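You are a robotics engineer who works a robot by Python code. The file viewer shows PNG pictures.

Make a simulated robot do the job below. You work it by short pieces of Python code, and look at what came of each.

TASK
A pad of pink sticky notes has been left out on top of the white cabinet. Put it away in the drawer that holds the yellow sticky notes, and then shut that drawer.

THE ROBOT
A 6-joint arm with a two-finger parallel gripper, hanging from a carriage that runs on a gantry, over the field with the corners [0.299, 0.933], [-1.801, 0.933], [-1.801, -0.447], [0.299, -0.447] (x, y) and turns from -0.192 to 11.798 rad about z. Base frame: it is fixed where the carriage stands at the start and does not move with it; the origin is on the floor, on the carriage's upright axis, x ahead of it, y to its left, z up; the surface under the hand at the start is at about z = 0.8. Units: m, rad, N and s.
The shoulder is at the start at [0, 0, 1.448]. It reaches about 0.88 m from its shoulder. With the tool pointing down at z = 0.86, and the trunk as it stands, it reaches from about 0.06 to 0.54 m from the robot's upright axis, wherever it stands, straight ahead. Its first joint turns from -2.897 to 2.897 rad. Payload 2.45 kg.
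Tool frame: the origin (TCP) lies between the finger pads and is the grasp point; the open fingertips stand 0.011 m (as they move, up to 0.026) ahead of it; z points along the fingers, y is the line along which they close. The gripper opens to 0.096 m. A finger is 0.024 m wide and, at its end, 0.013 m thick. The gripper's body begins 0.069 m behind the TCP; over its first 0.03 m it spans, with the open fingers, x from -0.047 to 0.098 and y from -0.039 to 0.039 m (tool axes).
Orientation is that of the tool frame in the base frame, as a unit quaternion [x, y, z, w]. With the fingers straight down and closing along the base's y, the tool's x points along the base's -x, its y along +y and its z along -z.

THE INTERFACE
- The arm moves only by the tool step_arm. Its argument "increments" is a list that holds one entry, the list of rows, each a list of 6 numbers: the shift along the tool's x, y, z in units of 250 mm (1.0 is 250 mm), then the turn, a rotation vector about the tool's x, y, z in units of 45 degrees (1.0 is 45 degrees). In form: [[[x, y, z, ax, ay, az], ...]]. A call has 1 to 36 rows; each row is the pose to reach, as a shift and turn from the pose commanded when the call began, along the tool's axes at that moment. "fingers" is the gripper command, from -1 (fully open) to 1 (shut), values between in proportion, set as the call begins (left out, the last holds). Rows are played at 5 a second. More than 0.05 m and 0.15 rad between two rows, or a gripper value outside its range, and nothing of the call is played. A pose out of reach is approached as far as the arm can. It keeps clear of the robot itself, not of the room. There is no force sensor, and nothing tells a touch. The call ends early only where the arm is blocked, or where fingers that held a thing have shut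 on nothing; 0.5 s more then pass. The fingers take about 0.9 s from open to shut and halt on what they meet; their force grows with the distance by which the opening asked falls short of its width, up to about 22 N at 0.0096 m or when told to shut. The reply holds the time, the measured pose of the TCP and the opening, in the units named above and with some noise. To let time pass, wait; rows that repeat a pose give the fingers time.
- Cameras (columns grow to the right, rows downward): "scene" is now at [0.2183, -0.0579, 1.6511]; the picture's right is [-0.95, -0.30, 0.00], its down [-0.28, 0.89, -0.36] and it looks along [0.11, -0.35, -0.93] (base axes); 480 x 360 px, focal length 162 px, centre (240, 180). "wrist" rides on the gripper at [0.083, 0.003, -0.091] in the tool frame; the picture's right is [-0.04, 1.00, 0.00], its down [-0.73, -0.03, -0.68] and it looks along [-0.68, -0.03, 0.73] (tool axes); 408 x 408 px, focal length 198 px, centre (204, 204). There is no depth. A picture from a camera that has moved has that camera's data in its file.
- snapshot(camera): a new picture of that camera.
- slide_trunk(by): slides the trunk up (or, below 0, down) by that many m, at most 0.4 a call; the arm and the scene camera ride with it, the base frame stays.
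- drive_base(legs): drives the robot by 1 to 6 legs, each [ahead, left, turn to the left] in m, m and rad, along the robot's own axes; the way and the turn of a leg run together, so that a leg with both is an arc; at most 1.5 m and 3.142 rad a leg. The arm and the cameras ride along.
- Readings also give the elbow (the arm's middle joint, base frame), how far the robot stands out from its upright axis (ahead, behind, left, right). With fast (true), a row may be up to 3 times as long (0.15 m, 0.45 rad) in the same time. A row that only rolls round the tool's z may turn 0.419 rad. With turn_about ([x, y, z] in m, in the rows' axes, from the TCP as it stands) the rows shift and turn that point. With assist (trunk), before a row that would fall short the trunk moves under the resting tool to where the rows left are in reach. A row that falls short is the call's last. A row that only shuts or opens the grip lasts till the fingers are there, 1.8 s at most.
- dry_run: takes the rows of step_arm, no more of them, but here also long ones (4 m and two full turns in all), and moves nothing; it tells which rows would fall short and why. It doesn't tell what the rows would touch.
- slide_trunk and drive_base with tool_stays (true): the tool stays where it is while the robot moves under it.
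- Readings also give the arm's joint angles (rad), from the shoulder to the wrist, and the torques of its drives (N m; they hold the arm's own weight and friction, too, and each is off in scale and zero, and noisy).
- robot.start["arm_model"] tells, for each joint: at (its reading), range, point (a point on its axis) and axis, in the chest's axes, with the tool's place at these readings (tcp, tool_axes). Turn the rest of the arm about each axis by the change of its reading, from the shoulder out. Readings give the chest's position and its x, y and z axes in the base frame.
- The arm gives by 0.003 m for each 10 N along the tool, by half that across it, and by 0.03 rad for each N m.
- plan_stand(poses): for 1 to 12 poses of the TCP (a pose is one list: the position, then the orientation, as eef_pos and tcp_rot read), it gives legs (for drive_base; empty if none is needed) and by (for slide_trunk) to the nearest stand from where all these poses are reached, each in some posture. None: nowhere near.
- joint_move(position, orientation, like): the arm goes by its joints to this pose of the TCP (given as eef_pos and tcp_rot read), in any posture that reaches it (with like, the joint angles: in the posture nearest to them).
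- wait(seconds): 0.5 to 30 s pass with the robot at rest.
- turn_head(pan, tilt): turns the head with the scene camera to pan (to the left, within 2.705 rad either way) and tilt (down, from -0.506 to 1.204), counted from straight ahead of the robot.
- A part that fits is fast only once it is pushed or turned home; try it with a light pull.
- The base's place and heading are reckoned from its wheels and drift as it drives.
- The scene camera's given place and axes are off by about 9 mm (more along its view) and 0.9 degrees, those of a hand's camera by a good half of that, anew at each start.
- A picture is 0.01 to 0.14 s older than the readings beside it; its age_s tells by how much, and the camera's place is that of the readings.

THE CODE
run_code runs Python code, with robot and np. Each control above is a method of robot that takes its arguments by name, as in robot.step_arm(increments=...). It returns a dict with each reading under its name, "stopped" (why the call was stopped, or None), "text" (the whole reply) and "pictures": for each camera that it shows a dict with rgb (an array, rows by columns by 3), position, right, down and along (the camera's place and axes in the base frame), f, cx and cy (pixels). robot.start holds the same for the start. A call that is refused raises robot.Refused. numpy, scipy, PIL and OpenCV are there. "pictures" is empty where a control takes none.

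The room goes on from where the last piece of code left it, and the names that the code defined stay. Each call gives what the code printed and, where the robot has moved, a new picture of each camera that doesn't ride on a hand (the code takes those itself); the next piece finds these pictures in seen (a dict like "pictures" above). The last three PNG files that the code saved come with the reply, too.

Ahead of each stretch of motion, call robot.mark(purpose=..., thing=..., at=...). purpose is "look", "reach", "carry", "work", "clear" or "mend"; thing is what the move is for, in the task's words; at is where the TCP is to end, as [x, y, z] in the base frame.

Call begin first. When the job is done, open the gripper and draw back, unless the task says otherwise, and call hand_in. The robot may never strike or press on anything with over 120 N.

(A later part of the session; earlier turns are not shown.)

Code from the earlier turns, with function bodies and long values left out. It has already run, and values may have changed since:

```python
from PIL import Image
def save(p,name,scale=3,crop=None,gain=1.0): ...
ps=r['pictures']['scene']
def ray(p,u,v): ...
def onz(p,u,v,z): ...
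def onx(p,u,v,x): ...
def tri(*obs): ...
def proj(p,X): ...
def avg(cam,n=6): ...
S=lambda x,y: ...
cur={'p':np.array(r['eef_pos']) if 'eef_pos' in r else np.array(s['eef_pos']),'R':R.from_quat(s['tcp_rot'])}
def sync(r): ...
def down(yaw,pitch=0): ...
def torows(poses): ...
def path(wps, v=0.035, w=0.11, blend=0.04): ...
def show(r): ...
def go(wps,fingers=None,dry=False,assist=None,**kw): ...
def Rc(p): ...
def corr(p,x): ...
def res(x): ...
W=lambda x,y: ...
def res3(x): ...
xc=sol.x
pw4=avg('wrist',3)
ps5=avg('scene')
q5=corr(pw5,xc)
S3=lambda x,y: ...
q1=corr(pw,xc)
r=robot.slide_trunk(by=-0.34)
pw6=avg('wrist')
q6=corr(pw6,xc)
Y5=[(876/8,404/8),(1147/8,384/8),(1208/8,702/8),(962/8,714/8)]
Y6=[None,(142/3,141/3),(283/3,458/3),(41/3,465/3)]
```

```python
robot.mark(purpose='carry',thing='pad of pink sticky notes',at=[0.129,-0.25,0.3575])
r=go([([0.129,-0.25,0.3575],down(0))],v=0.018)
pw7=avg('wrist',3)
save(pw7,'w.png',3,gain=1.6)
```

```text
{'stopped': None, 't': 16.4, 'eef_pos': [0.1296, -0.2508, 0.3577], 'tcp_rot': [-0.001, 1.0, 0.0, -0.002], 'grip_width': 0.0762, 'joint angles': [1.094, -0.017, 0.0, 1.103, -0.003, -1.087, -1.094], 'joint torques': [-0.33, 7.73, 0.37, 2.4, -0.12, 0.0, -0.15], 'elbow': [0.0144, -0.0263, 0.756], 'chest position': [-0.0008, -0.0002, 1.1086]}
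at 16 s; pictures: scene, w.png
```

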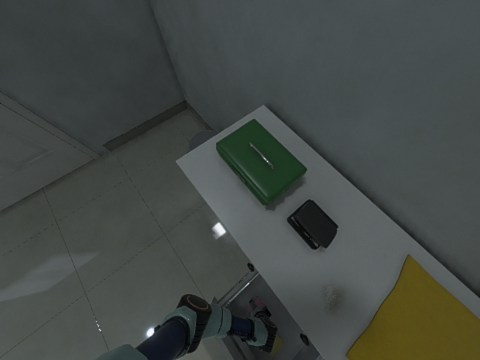

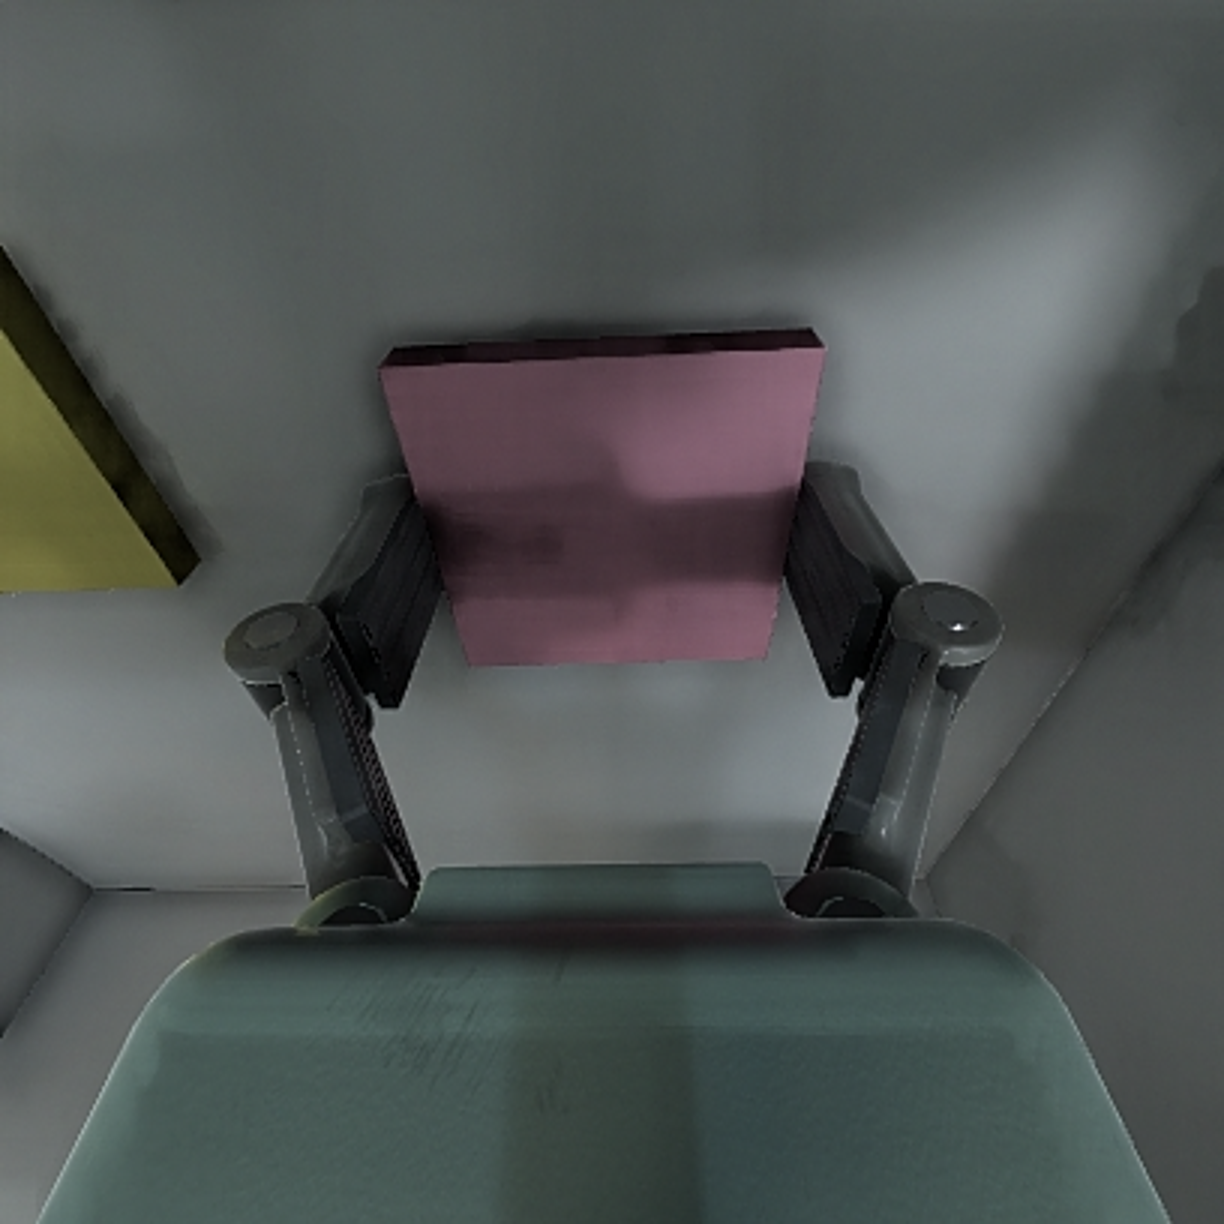

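```python
q7=corr(pw7,xc)
print(tri((q6,296/3,443/3),(q7,201/3,563/3)),tri((q6,*Y6[2]),(q7,178/3,586/3)))
wp=[([0.129,-0.25,0.61],down(0)),([-0.085,-0.30,0.615],down(28)),([-0.105,-0.31,0.56],down(38)),([-0.09,-0.31,0.50],down(45))]
for p_,Q in path(wp,blend=0.05):print(p_,Q.apply([0,0,1]))
go(wp,dry=True,blend=0.05)
go(wp+[([0.235,-0.31,0.50],down(45))],dry=True)
```

```text
(array([ 0.1426, -0.354 ,  0.3315]), [0.00018170812367158398, 0.00018170812367159983]) (array([ 0.1435, -0.3555,  0.3396]), [0.00044609556459881576, 0.000446095564598818])
[ 0.129 -0.25   0.375] [ 0.  0. -1.]
[ 0.129  -0.25    0.4099] [ 0.  0. -1.]
[ 0.129  -0.25    0.4448] [ 0.  0. -1.]
[ 0.129  -0.25    0.4797] [ 0.  0. -1.]
[ 0.129  -0.25    0.5146] [ 0.  0. -1.]
[ 0.129  -0.25    0.5495] [ 0.  0. -1.]
[ 0.1251 -0.2509  0.5805] [ 0.  0. -1.]
[ 0.1104 -0.2543  0.6007] [ 0.  0. -1.]
[ 0.0853 -0.2602  0.6104] [ 0.  0. -1.]
[ 0.0519 -0.268   0.6118] [ 0.  0. -1.]
[ 0.0179 -0.276   0.6126] [ 0.  0. -1.]
[-0.0161 -0.2839  0.6134] [ 0.  0. -1.]
[-0.0489 -0.2917  0.6125] [ 0.  0. -1.]
[-0.0755 -0.299   0.6022] [ 0.  0. -1.]
[-0.0927 -0.3049  0.5813] [ 0.  0. -1.]
[-0.0971 -0.3084  0.5504] [ 0.  0. -1.]
[-0.0942 -0.31    0.5169] [ 0.  0. -1.]
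[-0.09 -0.31  0.5 ] [ 0.  0. -1.]
18 every row is in reach
28 every row is in reach
at 16 s; pictures: scene
```

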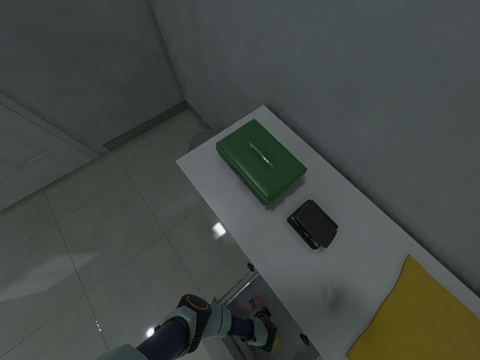

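```python
for z in(0.33,0.335,0.34):print(z,onz(q6,985/3,518/3,z),onz(q7,1050/3,703/3,z),onz(q5,730/3,300/3,z))
print(tri((q5,357/3,467/3),(q7,91/3,889/3)),tri((q5,*Y5[2]),(q7,178/3,586/3)))
a=np.hstack([np.clip(p['rgb'][90:240,90:320]*k,0,255) for p,k in((pw4,1.8),(pw7,2.8))]).astype(np.uint8)
Image.fromarray(a).resize((a.shape[1]*4,a.shape[0]*4),Image.BICUBIC).save('w.png')
wp=[([0.129,-0.25,0.61],down(0)),([-0.085,-0.30,0.615],down(0,28)),([-0.105,-0.31,0.56],down(0,38)),([-0.09,-0.31,0.50],down(0,45))]
print(wp[-1][1].apply([0,0,1]))
go(wp,dry=True,blend=0.05)
go(wp+[([0.235,-0.31,0.50],down(0,45))],dry=True)
```

```text
0.33 [ 0.1822 -0.1161  0.33  ] [ 0.2082 -0.1159  0.33  ] [ 0.1776 -0.1224  0.33  ]
0.335 [ 0.1788 -0.1197  0.335 ] [ 0.2018 -0.1214  0.335 ] [ 0.1762 -0.1233  0.335 ]
0.34 [ 0.1753 -0.1232  0.34  ] [ 0.1954 -0.1269  0.34  ] [ 0.1749 -0.1241  0.34  ]
(array([ 0.3201, -0.4948,  0.3356]), [0.00018199135262761317, 0.00018199135262747187]) (array([ 0.138 , -0.3513,  0.3449]), [0.0011071299073772062, 0.001107129907377201])
[ 0.7071  0.     -0.7071]
18 would fall short: row 13, 14, 15 (row 13: joint 5 at its end (1 is at the shoulder); short by 0.02 m and 0.052 rad; another posture of the arm reaches the last pose; with assist the robot looks for a place from which the rows are in reach)
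28 would fall short: row 13, 14, 15 (row 13: joint 5 at its end (1 is at the shoulder); short by 0.012 m and 0.035 rad; another posture of the arm reaches the last pose; with assist the robot looks for a place from which the rows are in reach)
at 16 s; pictures: scene, w.png
```

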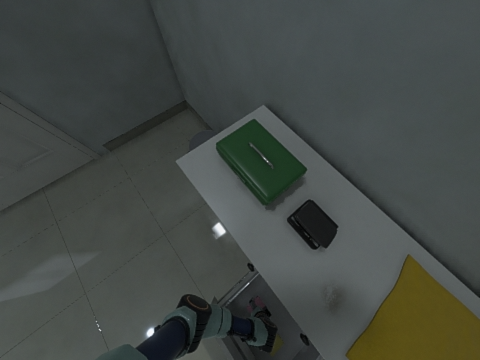

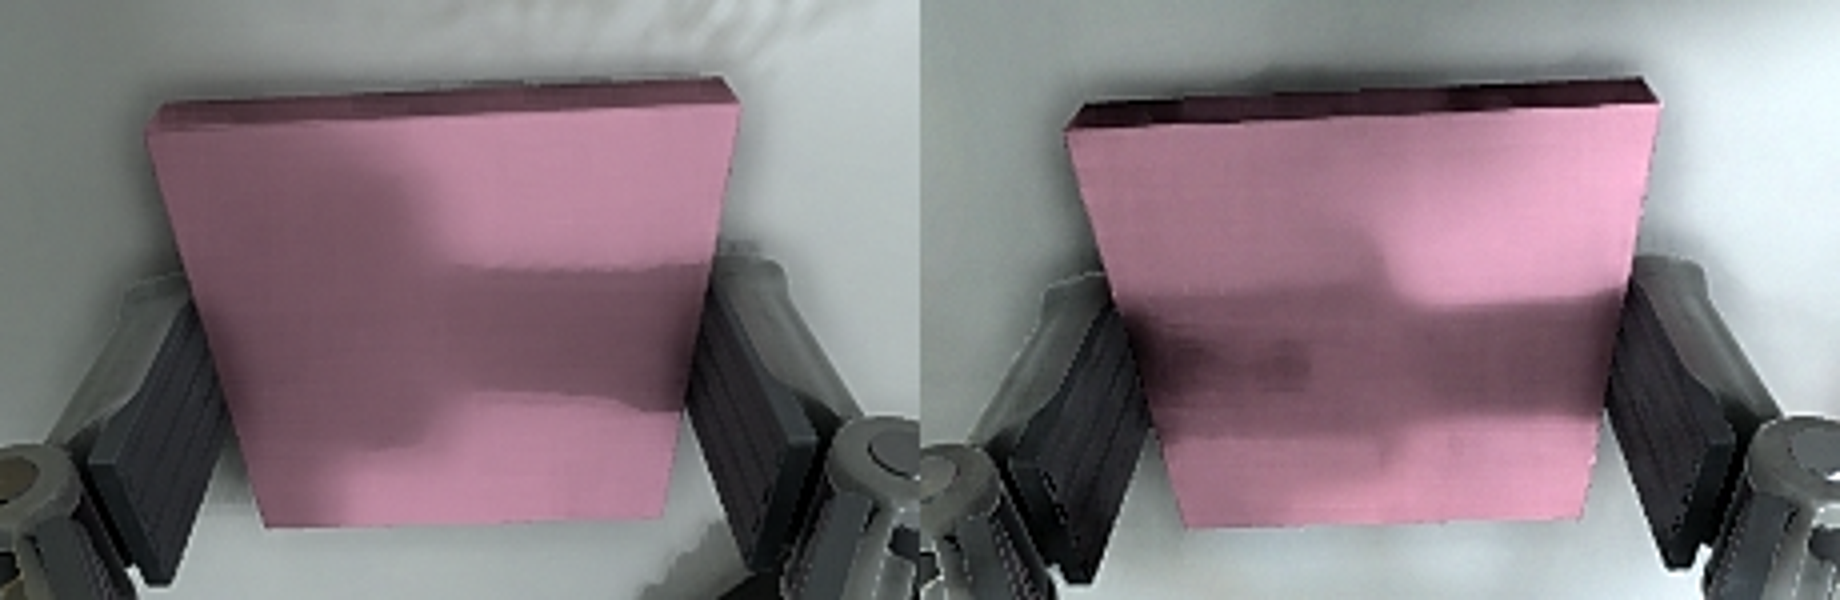

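```python
wp=[([0.129,-0.25,0.61],down(0)),([-0.085,-0.27,0.61],down(0,16)),([-0.102,-0.29,0.555],down(0,29)),([-0.085,-0.31,0.495],down(0,42))]
for p_,Q in path(wp,blend=0.045):print(p_,Q.apply([0,0,1]))
go(wp,dry=True,blend=0.045)
go(wp+[([0.235,-0.31,0.495],down(0,50))],dry=True)
```

```text
[ 0.129  -0.25    0.3745] [ 0.  0. -1.]
[ 0.129  -0.25    0.4085] [ 0.  0. -1.]
[ 0.129  -0.25    0.4425] [ 0.  0. -1.]
[ 0.129  -0.25    0.4765] [ 0.  0. -1.]
[ 0.129  -0.25    0.5105] [ 0.  0. -1.]
[ 0.129  -0.25    0.5444] [ 0.  0. -1.]
[ 0.1273 -0.2502  0.5767] [ 0.  0. -1.]
[ 0.1152 -0.2513  0.5986] [ 0.0032  0.     -1.    ]
[ 0.0918 -0.2535  0.609 ] [ 0.0473  0.     -0.9989]
[ 0.0589 -0.2566  0.61  ] [ 0.0913  0.     -0.9958]
[ 0.0251 -0.2597  0.61  ] [ 0.1352  0.     -0.9908]
[-0.0088 -0.2629  0.61  ] [ 0.1788  0.     -0.9839]
[-0.0424 -0.2661  0.6098] [ 0.2221  0.     -0.975 ]
[-0.0699 -0.2708  0.6034] [ 0.2649  0.     -0.9643]
[-0.0886 -0.2776  0.5883] [ 0.3515  0.     -0.9362]
[-0.0957 -0.2865  0.5643] [ 0.4493  0.     -0.8934]
[-0.095  -0.2959  0.5371] [ 0.542   0.     -0.8404]
[-0.089  -0.3053  0.5091] [ 0.6285  0.     -0.7778]
[-0.085 -0.31   0.495] [ 0.6691  0.     -0.7431]
19 every row is in reach
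28 every row is in reach
at 16 s; pictures: scene
```

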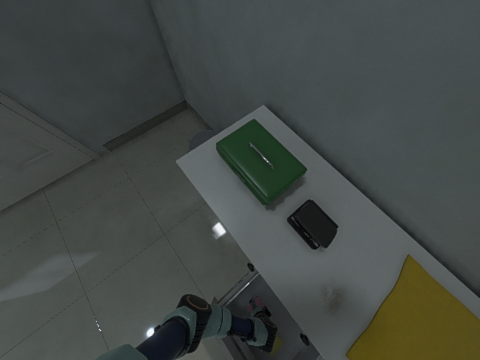

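```python
robot.mark(purpose='clear',thing='pad of pink sticky notes',at=[0.129,-0.25,0.3575])
r=robot.step_arm(increments=[[[0,0,0,0,0,0]]],fingers=-1);show(r)
if r['grip_width']>0.09:
    robot.mark(purpose='reach',thing='the drawer that holds the yellow sticky notes',at=[-0.085,-0.31,0.495])
    r=go(wp,blend=0.045)
pw8=avg('wrist');ps8=avg('scene')
save(pw8,'w.png',3,gain=1.5);save(ps8,'s.png',8,crop=(180,240,350,360),gain=1.8)
```

```text
{'stopped': None, 't': 17.2, 'eef_pos': [0.1301, -0.2499, 0.3571], 'tcp_rot': [-0.001, 1.0, 0.0, -0.002], 'grip_width': 0.0961, 'joint angles': [1.091, -0.014, 0.0, 1.094, -0.003, -1.08, -1.093], 'joint torques': [-0.52, 9.38, -0.04, 3.63, -0.14, -0.07, -0.2], 'elbow': [0.0114, -0.028, 0.7559], 'chest position': [-0.0006, -0.0002, 1.1084]}
{'stopped': None, 't': 21.5, 'eef_pos': [-0.0857, -0.3113, 0.4938], 'tcp_rot': [-0.001, 0.934, 0.001, 0.358], 'grip_width': 0.0961, 'joint angles': [2.213, 0.192, 0.0, 1.133, 0.578, -1.782, -2.225], 'joint torques': [-0.65, 13.88, -0.19, 3.26, 0.45, -0.84, -0.14], 'elbow': [-0.0642, -0.0831, 0.77], 'chest position': [-0.0007, -0.0004, 1.1085]}
at 21 s; pictures: scene, w.png, s.png
```

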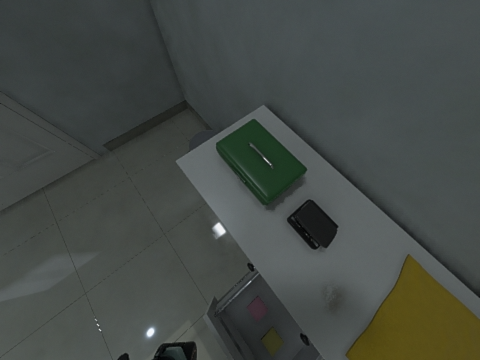

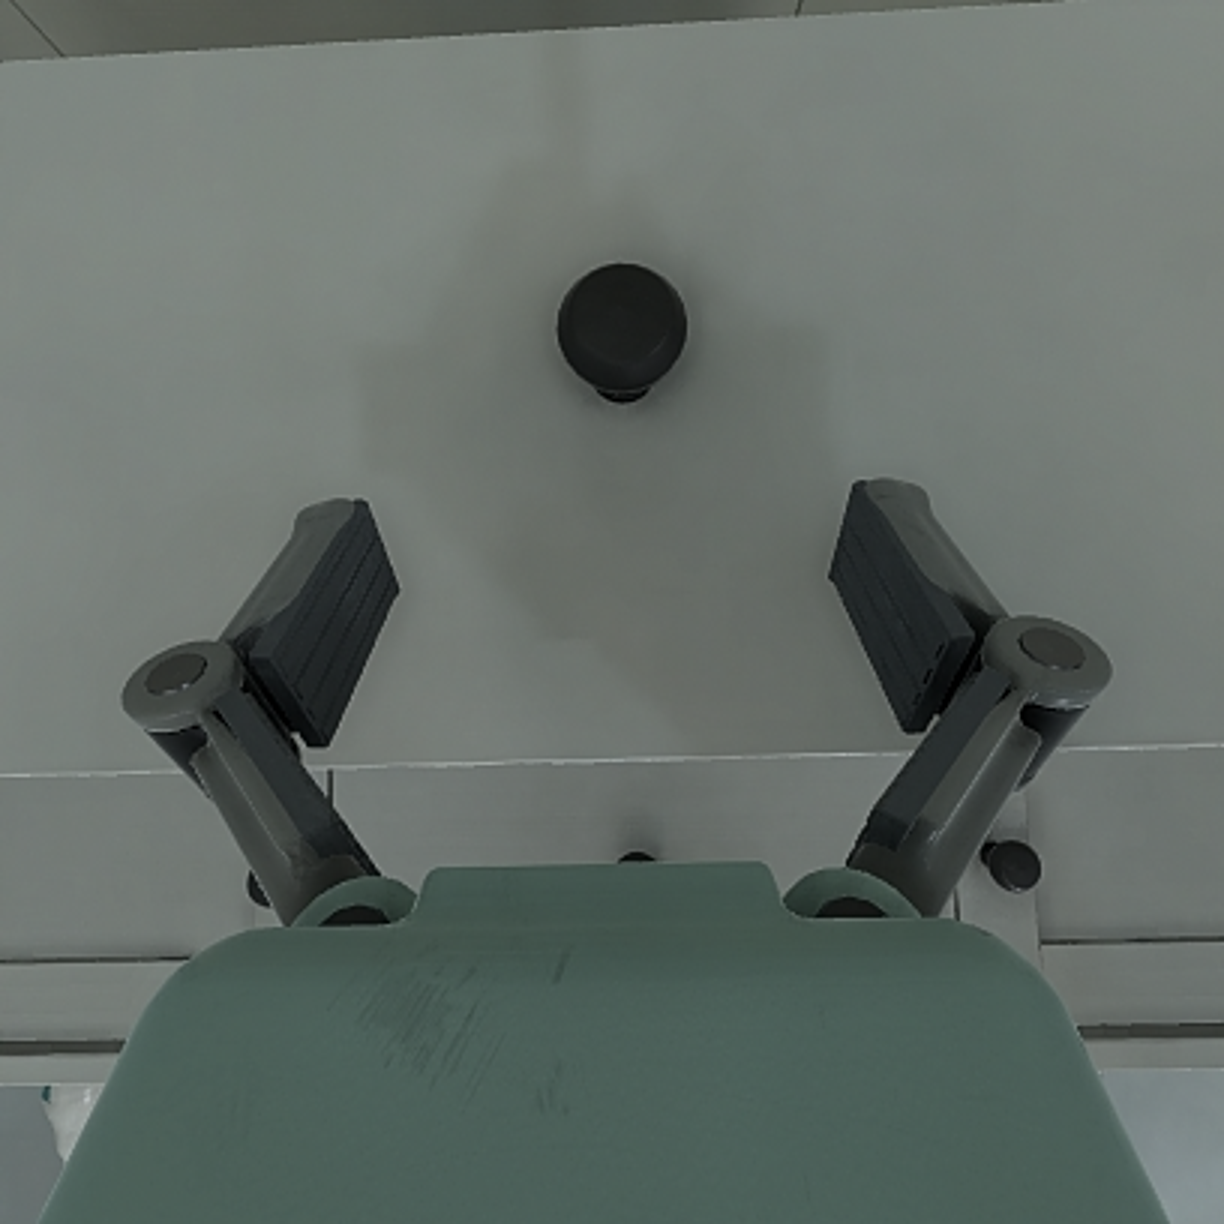

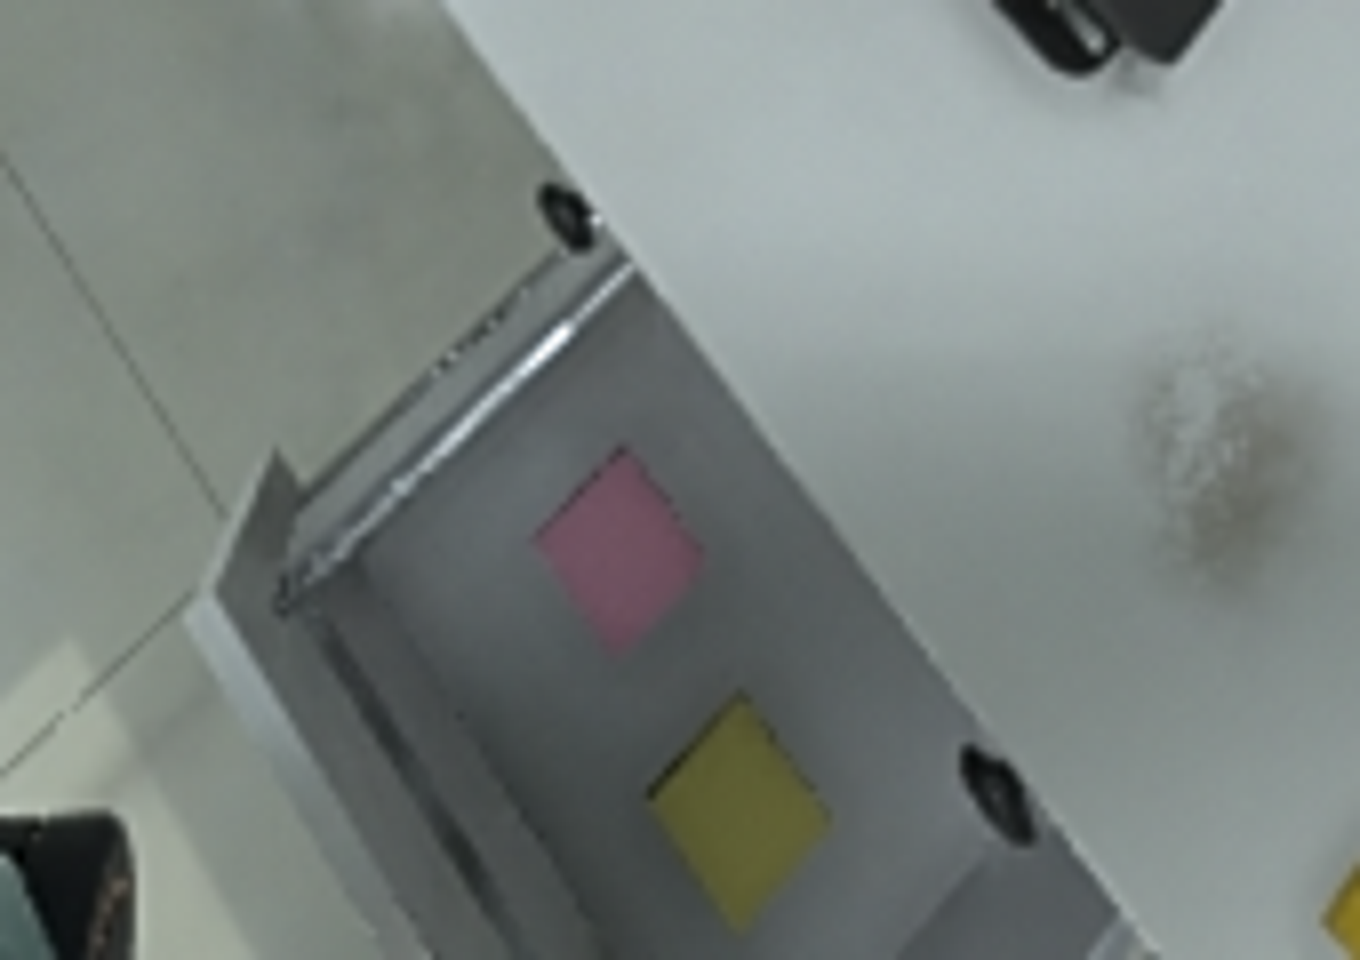

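```python
q8=corr(pw8,xc)
print('knob',tri((q5,957/3,577/3),(q1,368,7),(q8,1015/3,866/3)))
print('frame',tri((q5,1057/3,700/3),(q8,1042/3,941/3)))
for x in(0.235,0.24,0.245,0.25):print(x,onx(q5,80/3,618/3,x),onx(q8,330/3,790/3,x),'|',onx(q5,970/3,776/3,x),onx(q8,957/3,905/3,x))
for x in(-0.04,-0.03):print(x,onx(q8,622/3,760/3,x),onx(q8,622/3,375/3,x),onx(q8,622/3,26/3,x))
def pushrows(x0,x1,xs=None):
    return [(np.array([x,-0.31,0.495]),down(0,42+8*min(1,(x+0.085)/0.25))) for x in xs]
xs=np.cumsum([-0.085,0.012,0.014,0.014,0.014,0.018,0.022,0.025,0.025,0.025,0.025,0.025,0.022,0.018,0.015,0.012,0.009,0.006,0.004])[1:]
print(xs);print(robot.dry_run(increments=[torows(pushrows(0,0,xs))])['text'])
```

```text
knob (array([ 0.2256, -0.0486,  0.6524]), [0.0010880837357918408, 0.001230252379284122, 0.0013914883997690846])
frame (array([ 0.2535, -0.0179,  0.7127]), [0.000585146145990655, 0.0005851461459906394])
0.235 [ 0.235  -0.5162  0.6552] [ 0.235  -0.5289  0.5929] | [ 0.235  -0.0862  0.7632] [ 0.235  -0.086   0.6797]
0.24 [ 0.24   -0.5234  0.6496] [ 0.24   -0.5314  0.5938] | [ 0.24   -0.083   0.7602] [ 0.24   -0.0834  0.6817]
0.245 [ 0.245  -0.5305  0.6439] [ 0.245  -0.5339  0.5948] | [ 0.245  -0.0799  0.7571] [ 0.245  -0.0809  0.6836]
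0.25 [ 0.25   -0.5377  0.6383] [ 0.25   -0.5365  0.5957] | [ 0.25   -0.0768  0.754 ] [ 0.25   -0.0783  0.6855]
-0.04 [-0.04   -0.3109  0.5349] [-0.04   -0.3079  0.4275] [-0.04   -0.3049  0.3174]
-0.03 [-0.03   -0.311   0.5364] [-0.03   -0.3079  0.4223] [-0.03   -0.3047  0.3054]
[-0.073 -0.059 -0.045 -0.031 -0.013  0.009  0.034  0.059  0.084  0.109
  0.134  0.156  0.174  0.189  0.201  0.21   0.216  0.22 ]
every row is in reach
at 21 s; pictures: scene
```

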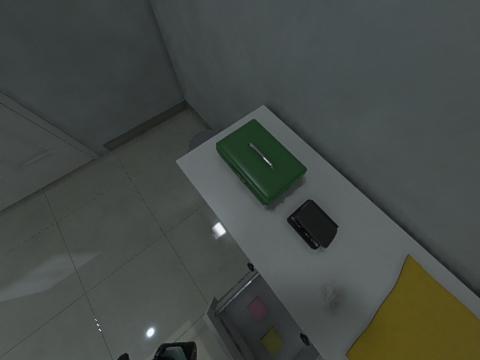

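```python
xs=np.cumsum([-0.085,0.012,0.013,0.013,0.015,0.019,0.023,0.025,0.025,0.025,0.025,0.025,0.023,0.020,0.017,0.013,0.010,0.007,0.005,0.004])[1:]
P=pushrows(0,0,xs);print(xs[-1])
robot.mark(purpose='work',thing='the drawer that holds the yellow sticky notes',at=P[-1][0].tolist())
r=robot.step_arm(increments=[torows(P)]);show(r)
if r['stopped']:print(r['text']);sync(r)
else:cur['p'],cur['R']=P[-1]
pw9=avg('wrist');ps9=avg('scene')
save(pw9,'w.png',3,gain=1.5);save(ps9,'s.png',8,crop=(180,240,350,360),gain=1.8)
```

```text
0.23399999999999999
{'stopped': None, 't': 25.6, 'eef_pos': [0.2337, -0.3114, 0.494], 'tcp_rot': [0.0, 0.907, 0.001, 0.422], 'grip_width': 0.0961, 'joint angles': [1.365, -0.005, 0.0, 1.306, 0.911, -1.243, -1.653], 'joint torques': [-1.09, 11.97, -0.11, 3.95, 0.7, -0.02, -0.19], 'elbow': [0.0089, -0.0313, 0.7551], 'chest position': [-0.0005, -0.0001, 1.1085]}
at 26 s; pictures: scene, w.png, s.png
```

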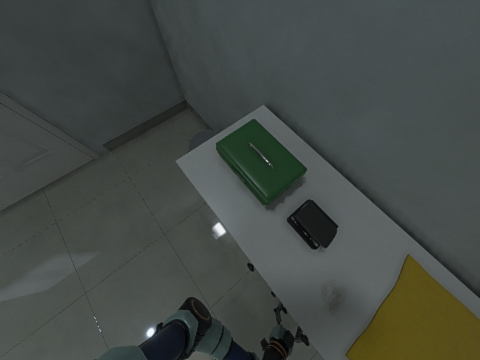

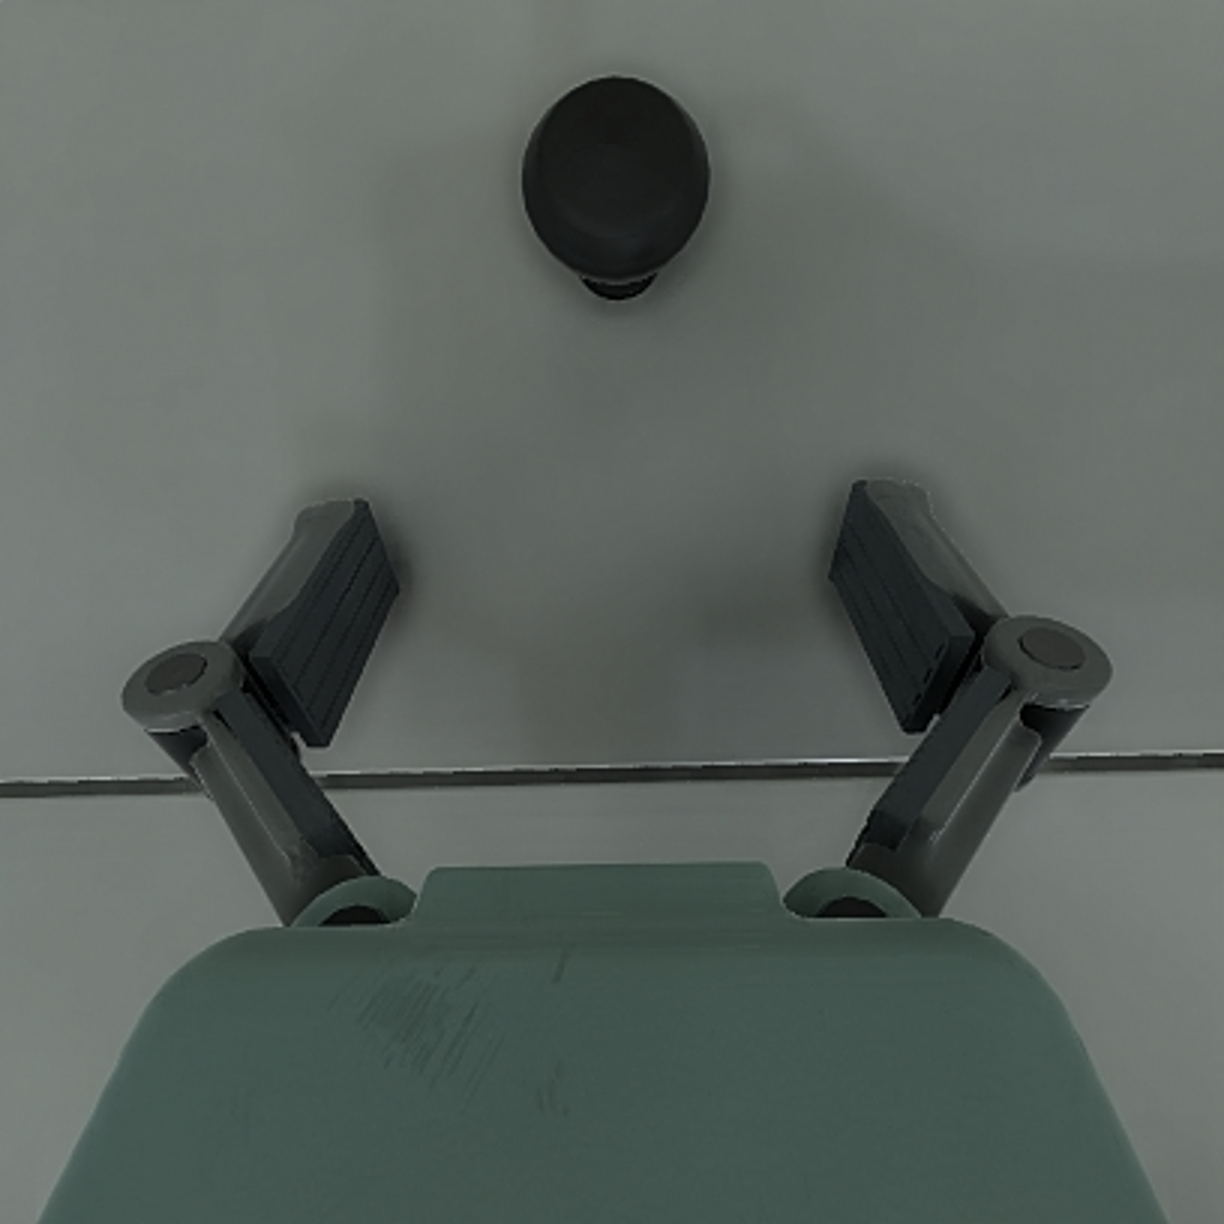

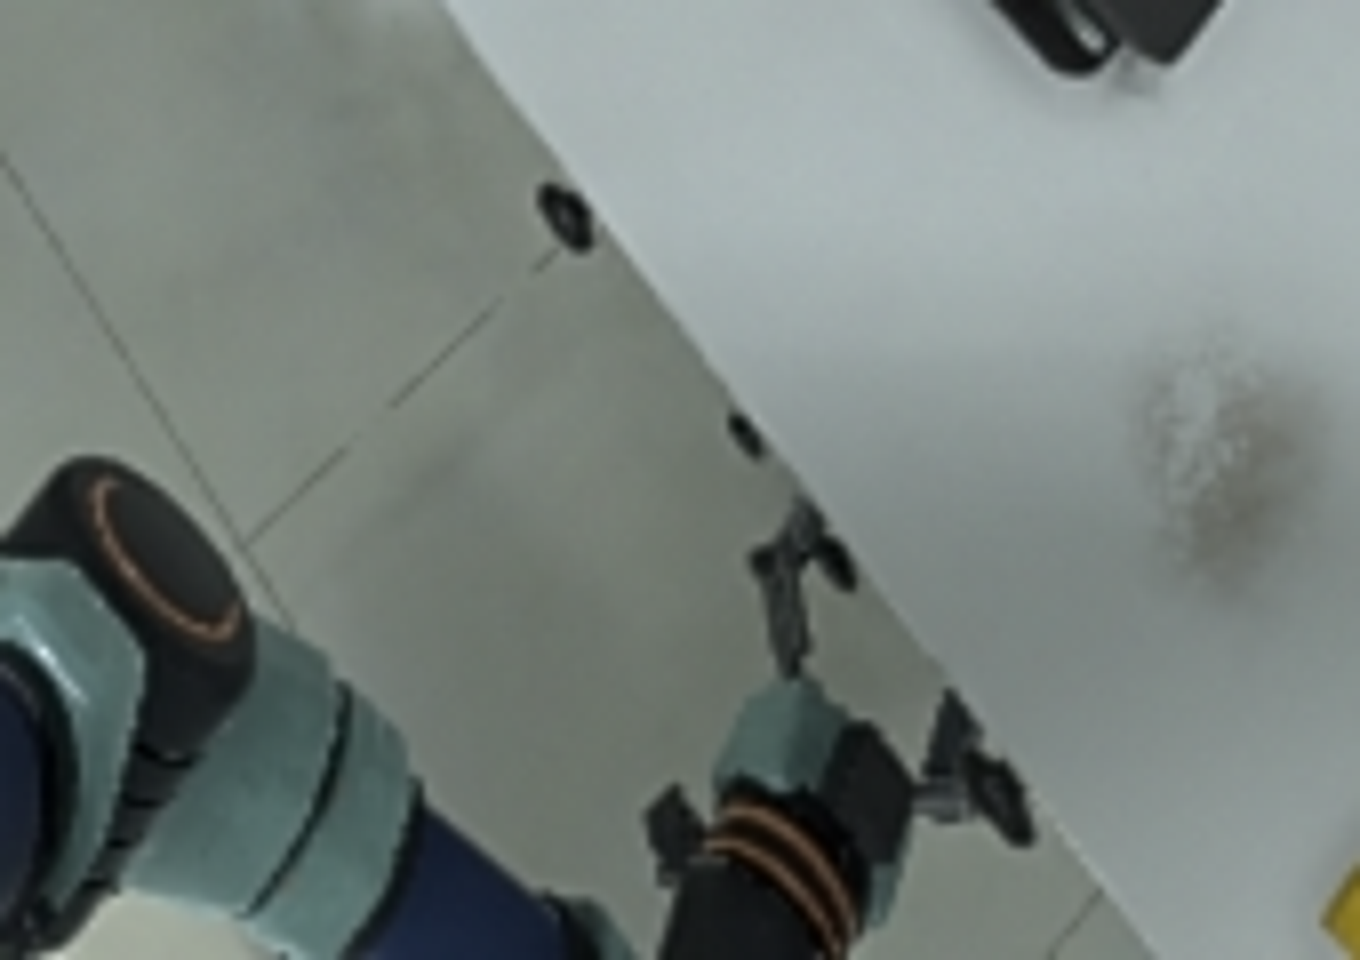

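```python
robot.mark(purpose='work',thing='the drawer that holds the yellow sticky notes',at=[0.238,-0.31,0.495])
r=go([([0.238,-0.31,0.495],down(0,50))],v=0.003)
pw10=avg('wrist')
a=np.vstack([np.clip(p['rgb'][235:285,130:280]*1.6,0,255) for p in(pw9,pw10)]).astype(np.uint8)
Image.fromarray(a).resize((a.shape[1]*8,a.shape[0]*8),Image.BICUBIC).save('w.png')
```

```text
{'stopped': None, 't': 26.1, 'eef_pos': [0.2342, -0.3115, 0.4939], 'tcp_rot': [0.0, 0.907, 0.001, 0.421], 'grip_width': 0.0961, 'joint angles': [1.358, -0.005, 0.0, 1.306, 0.913, -1.237, -1.648], 'joint torques': [-3.38, 11.24, -0.13, 4.26, 1.06, -0.12, -0.13], 'elbow': [0.0089, -0.0313, 0.7551], 'chest position': [-0.0011, -0.0001, 1.1088]}
at 26 s; pictures: scene, w.png
```

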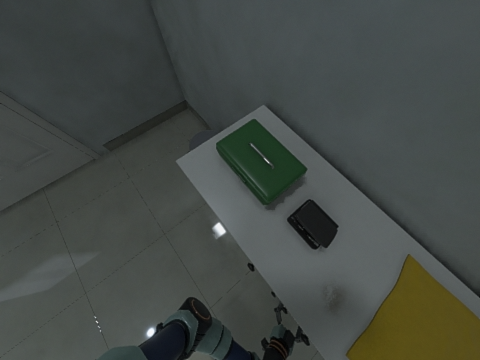

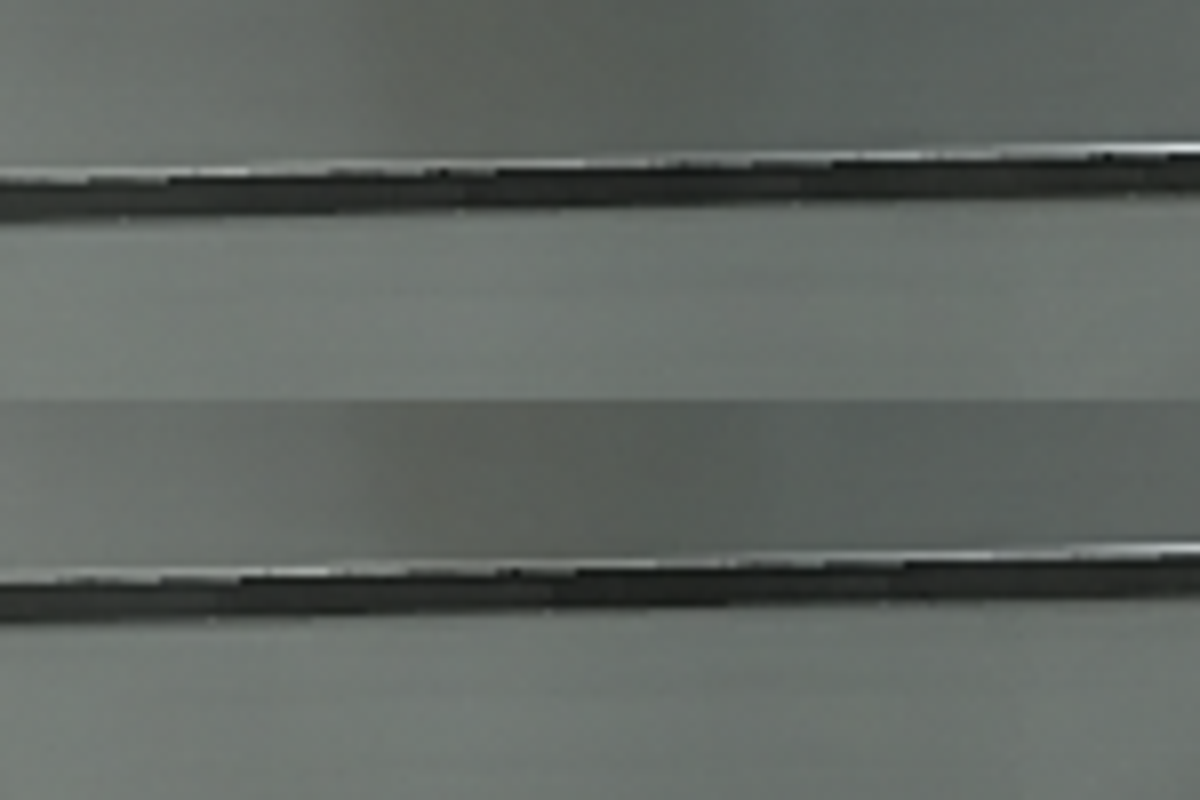

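```python
robot.mark(purpose='clear',thing='the drawer that holds the yellow sticky notes',at=[0.09,-0.31,0.53])
r=go([([0.09,-0.31,0.53],down(0,46))])
pw11=avg('wrist');ps11=avg('scene')
save(pw11,'w.png',3,gain=1.5);save(ps11,'s.png',4,crop=(160,90,480,360),gain=1.6)
```

```text
{'stopped': None, 't': 27.8, 'eef_pos': [0.0892, -0.3105, 0.5294], 'tcp_rot': [0.002, 0.921, 0.001, 0.389], 'grip_width': 0.0961, 'joint angles': [1.789, -0.047, 0.0, 1.511, 0.778, -1.651, -1.796], 'joint torques': [-1.5, 10.64, -0.12, 4.14, 0.63, -0.35, -0.09], 'elbow': [-0.0048, -0.0173, 0.7521], 'chest position': [-0.0007, -0.0, 1.1084]}
at 28 s; pictures: scene, w.png, s.png
```

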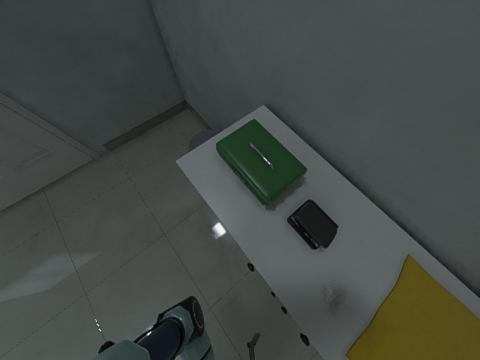

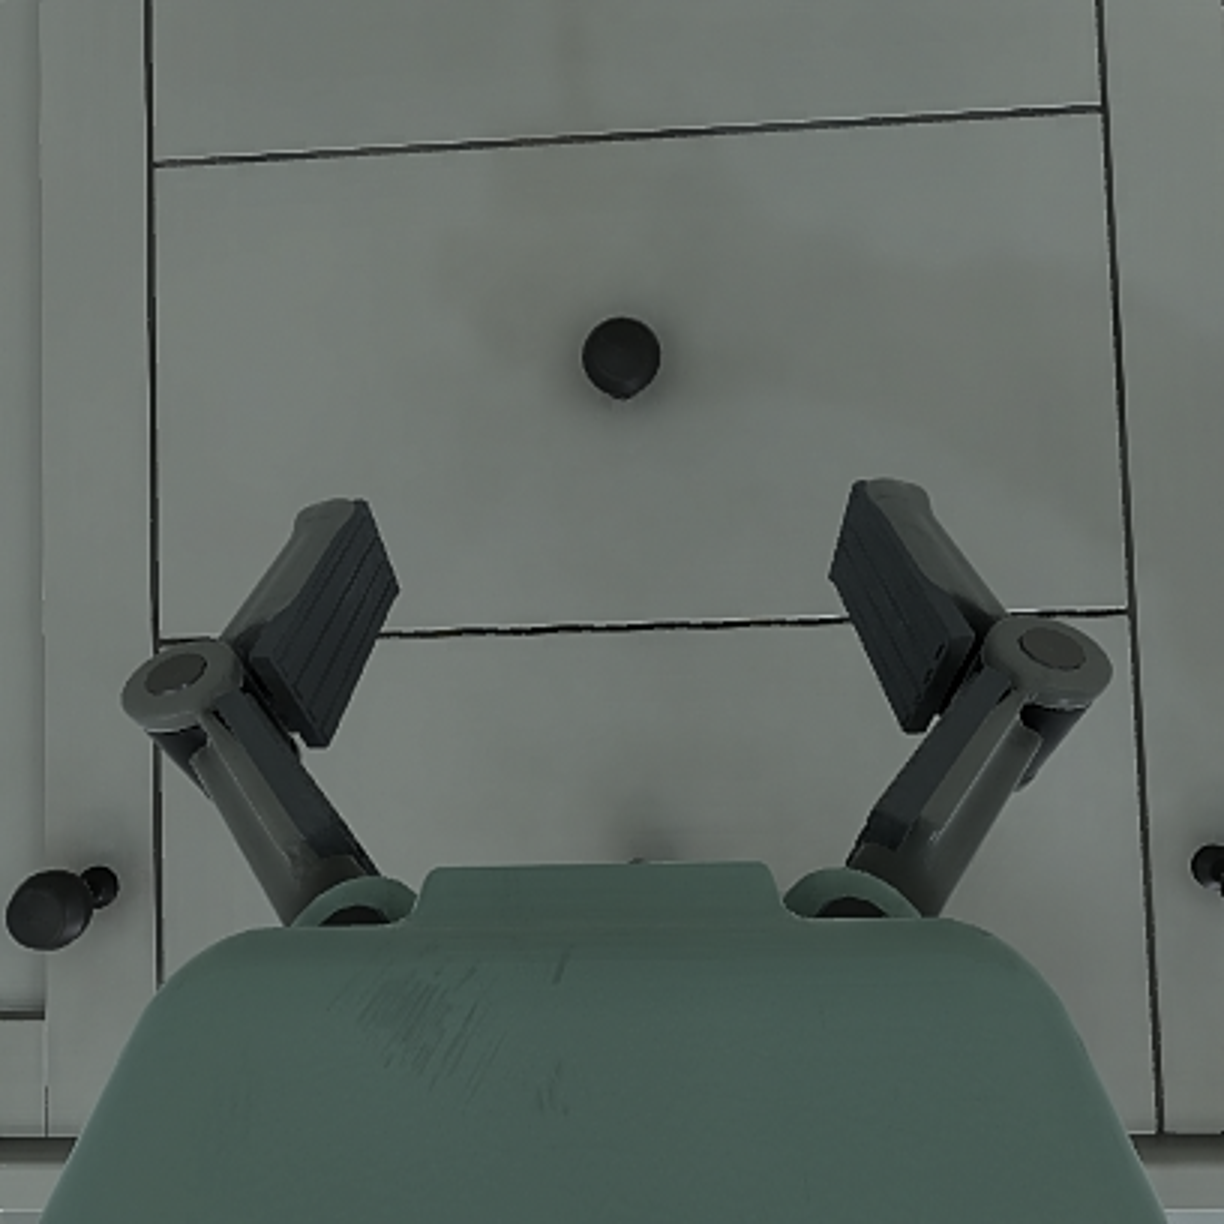

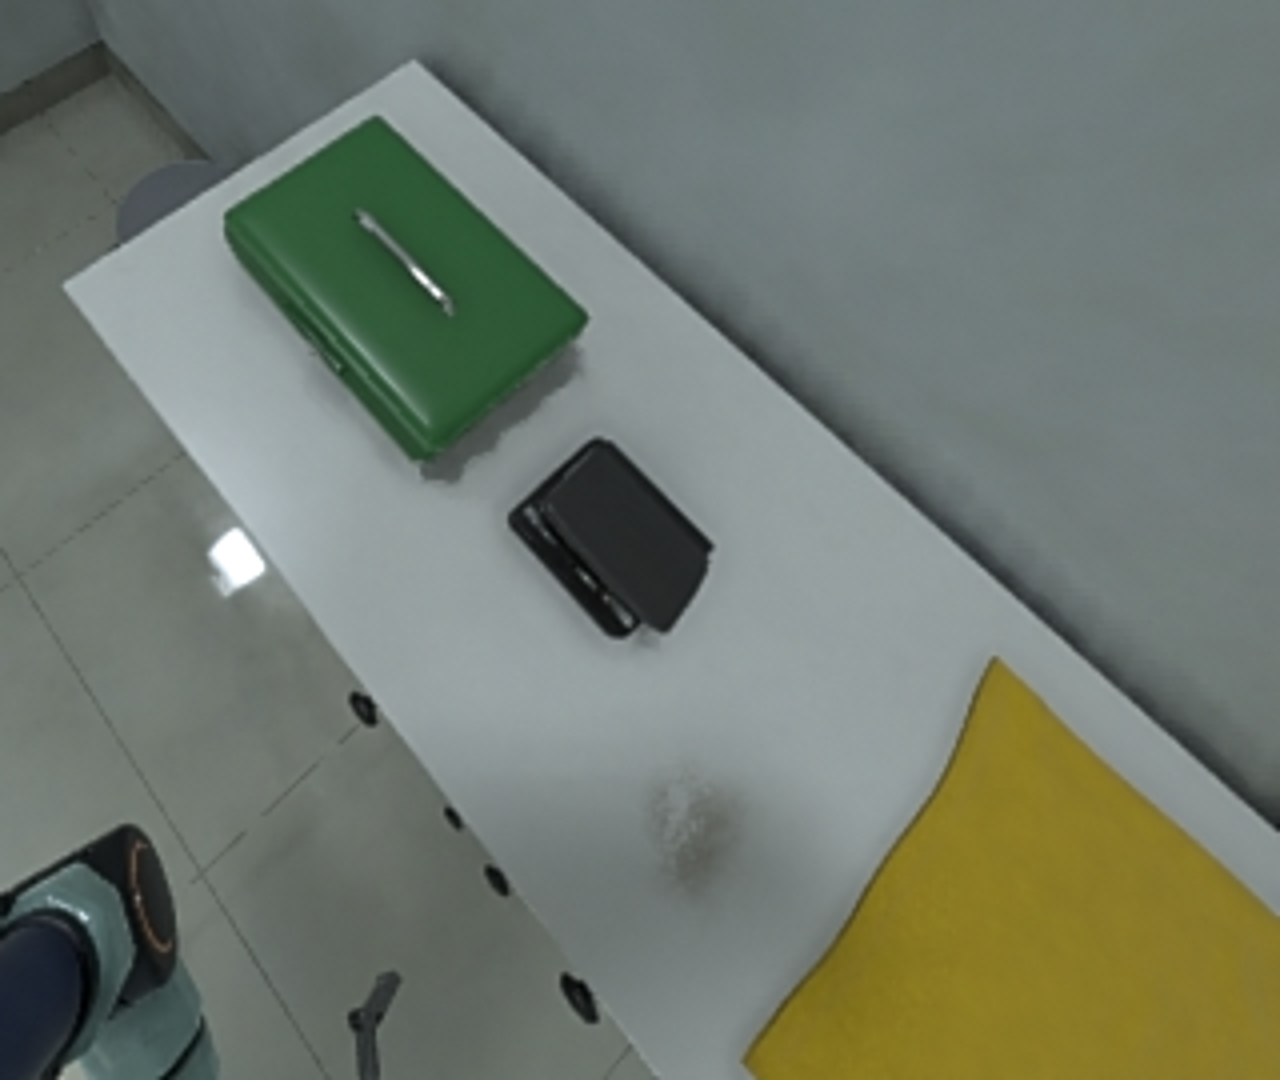

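Request:
hand_in()

```text
Handed in.
```

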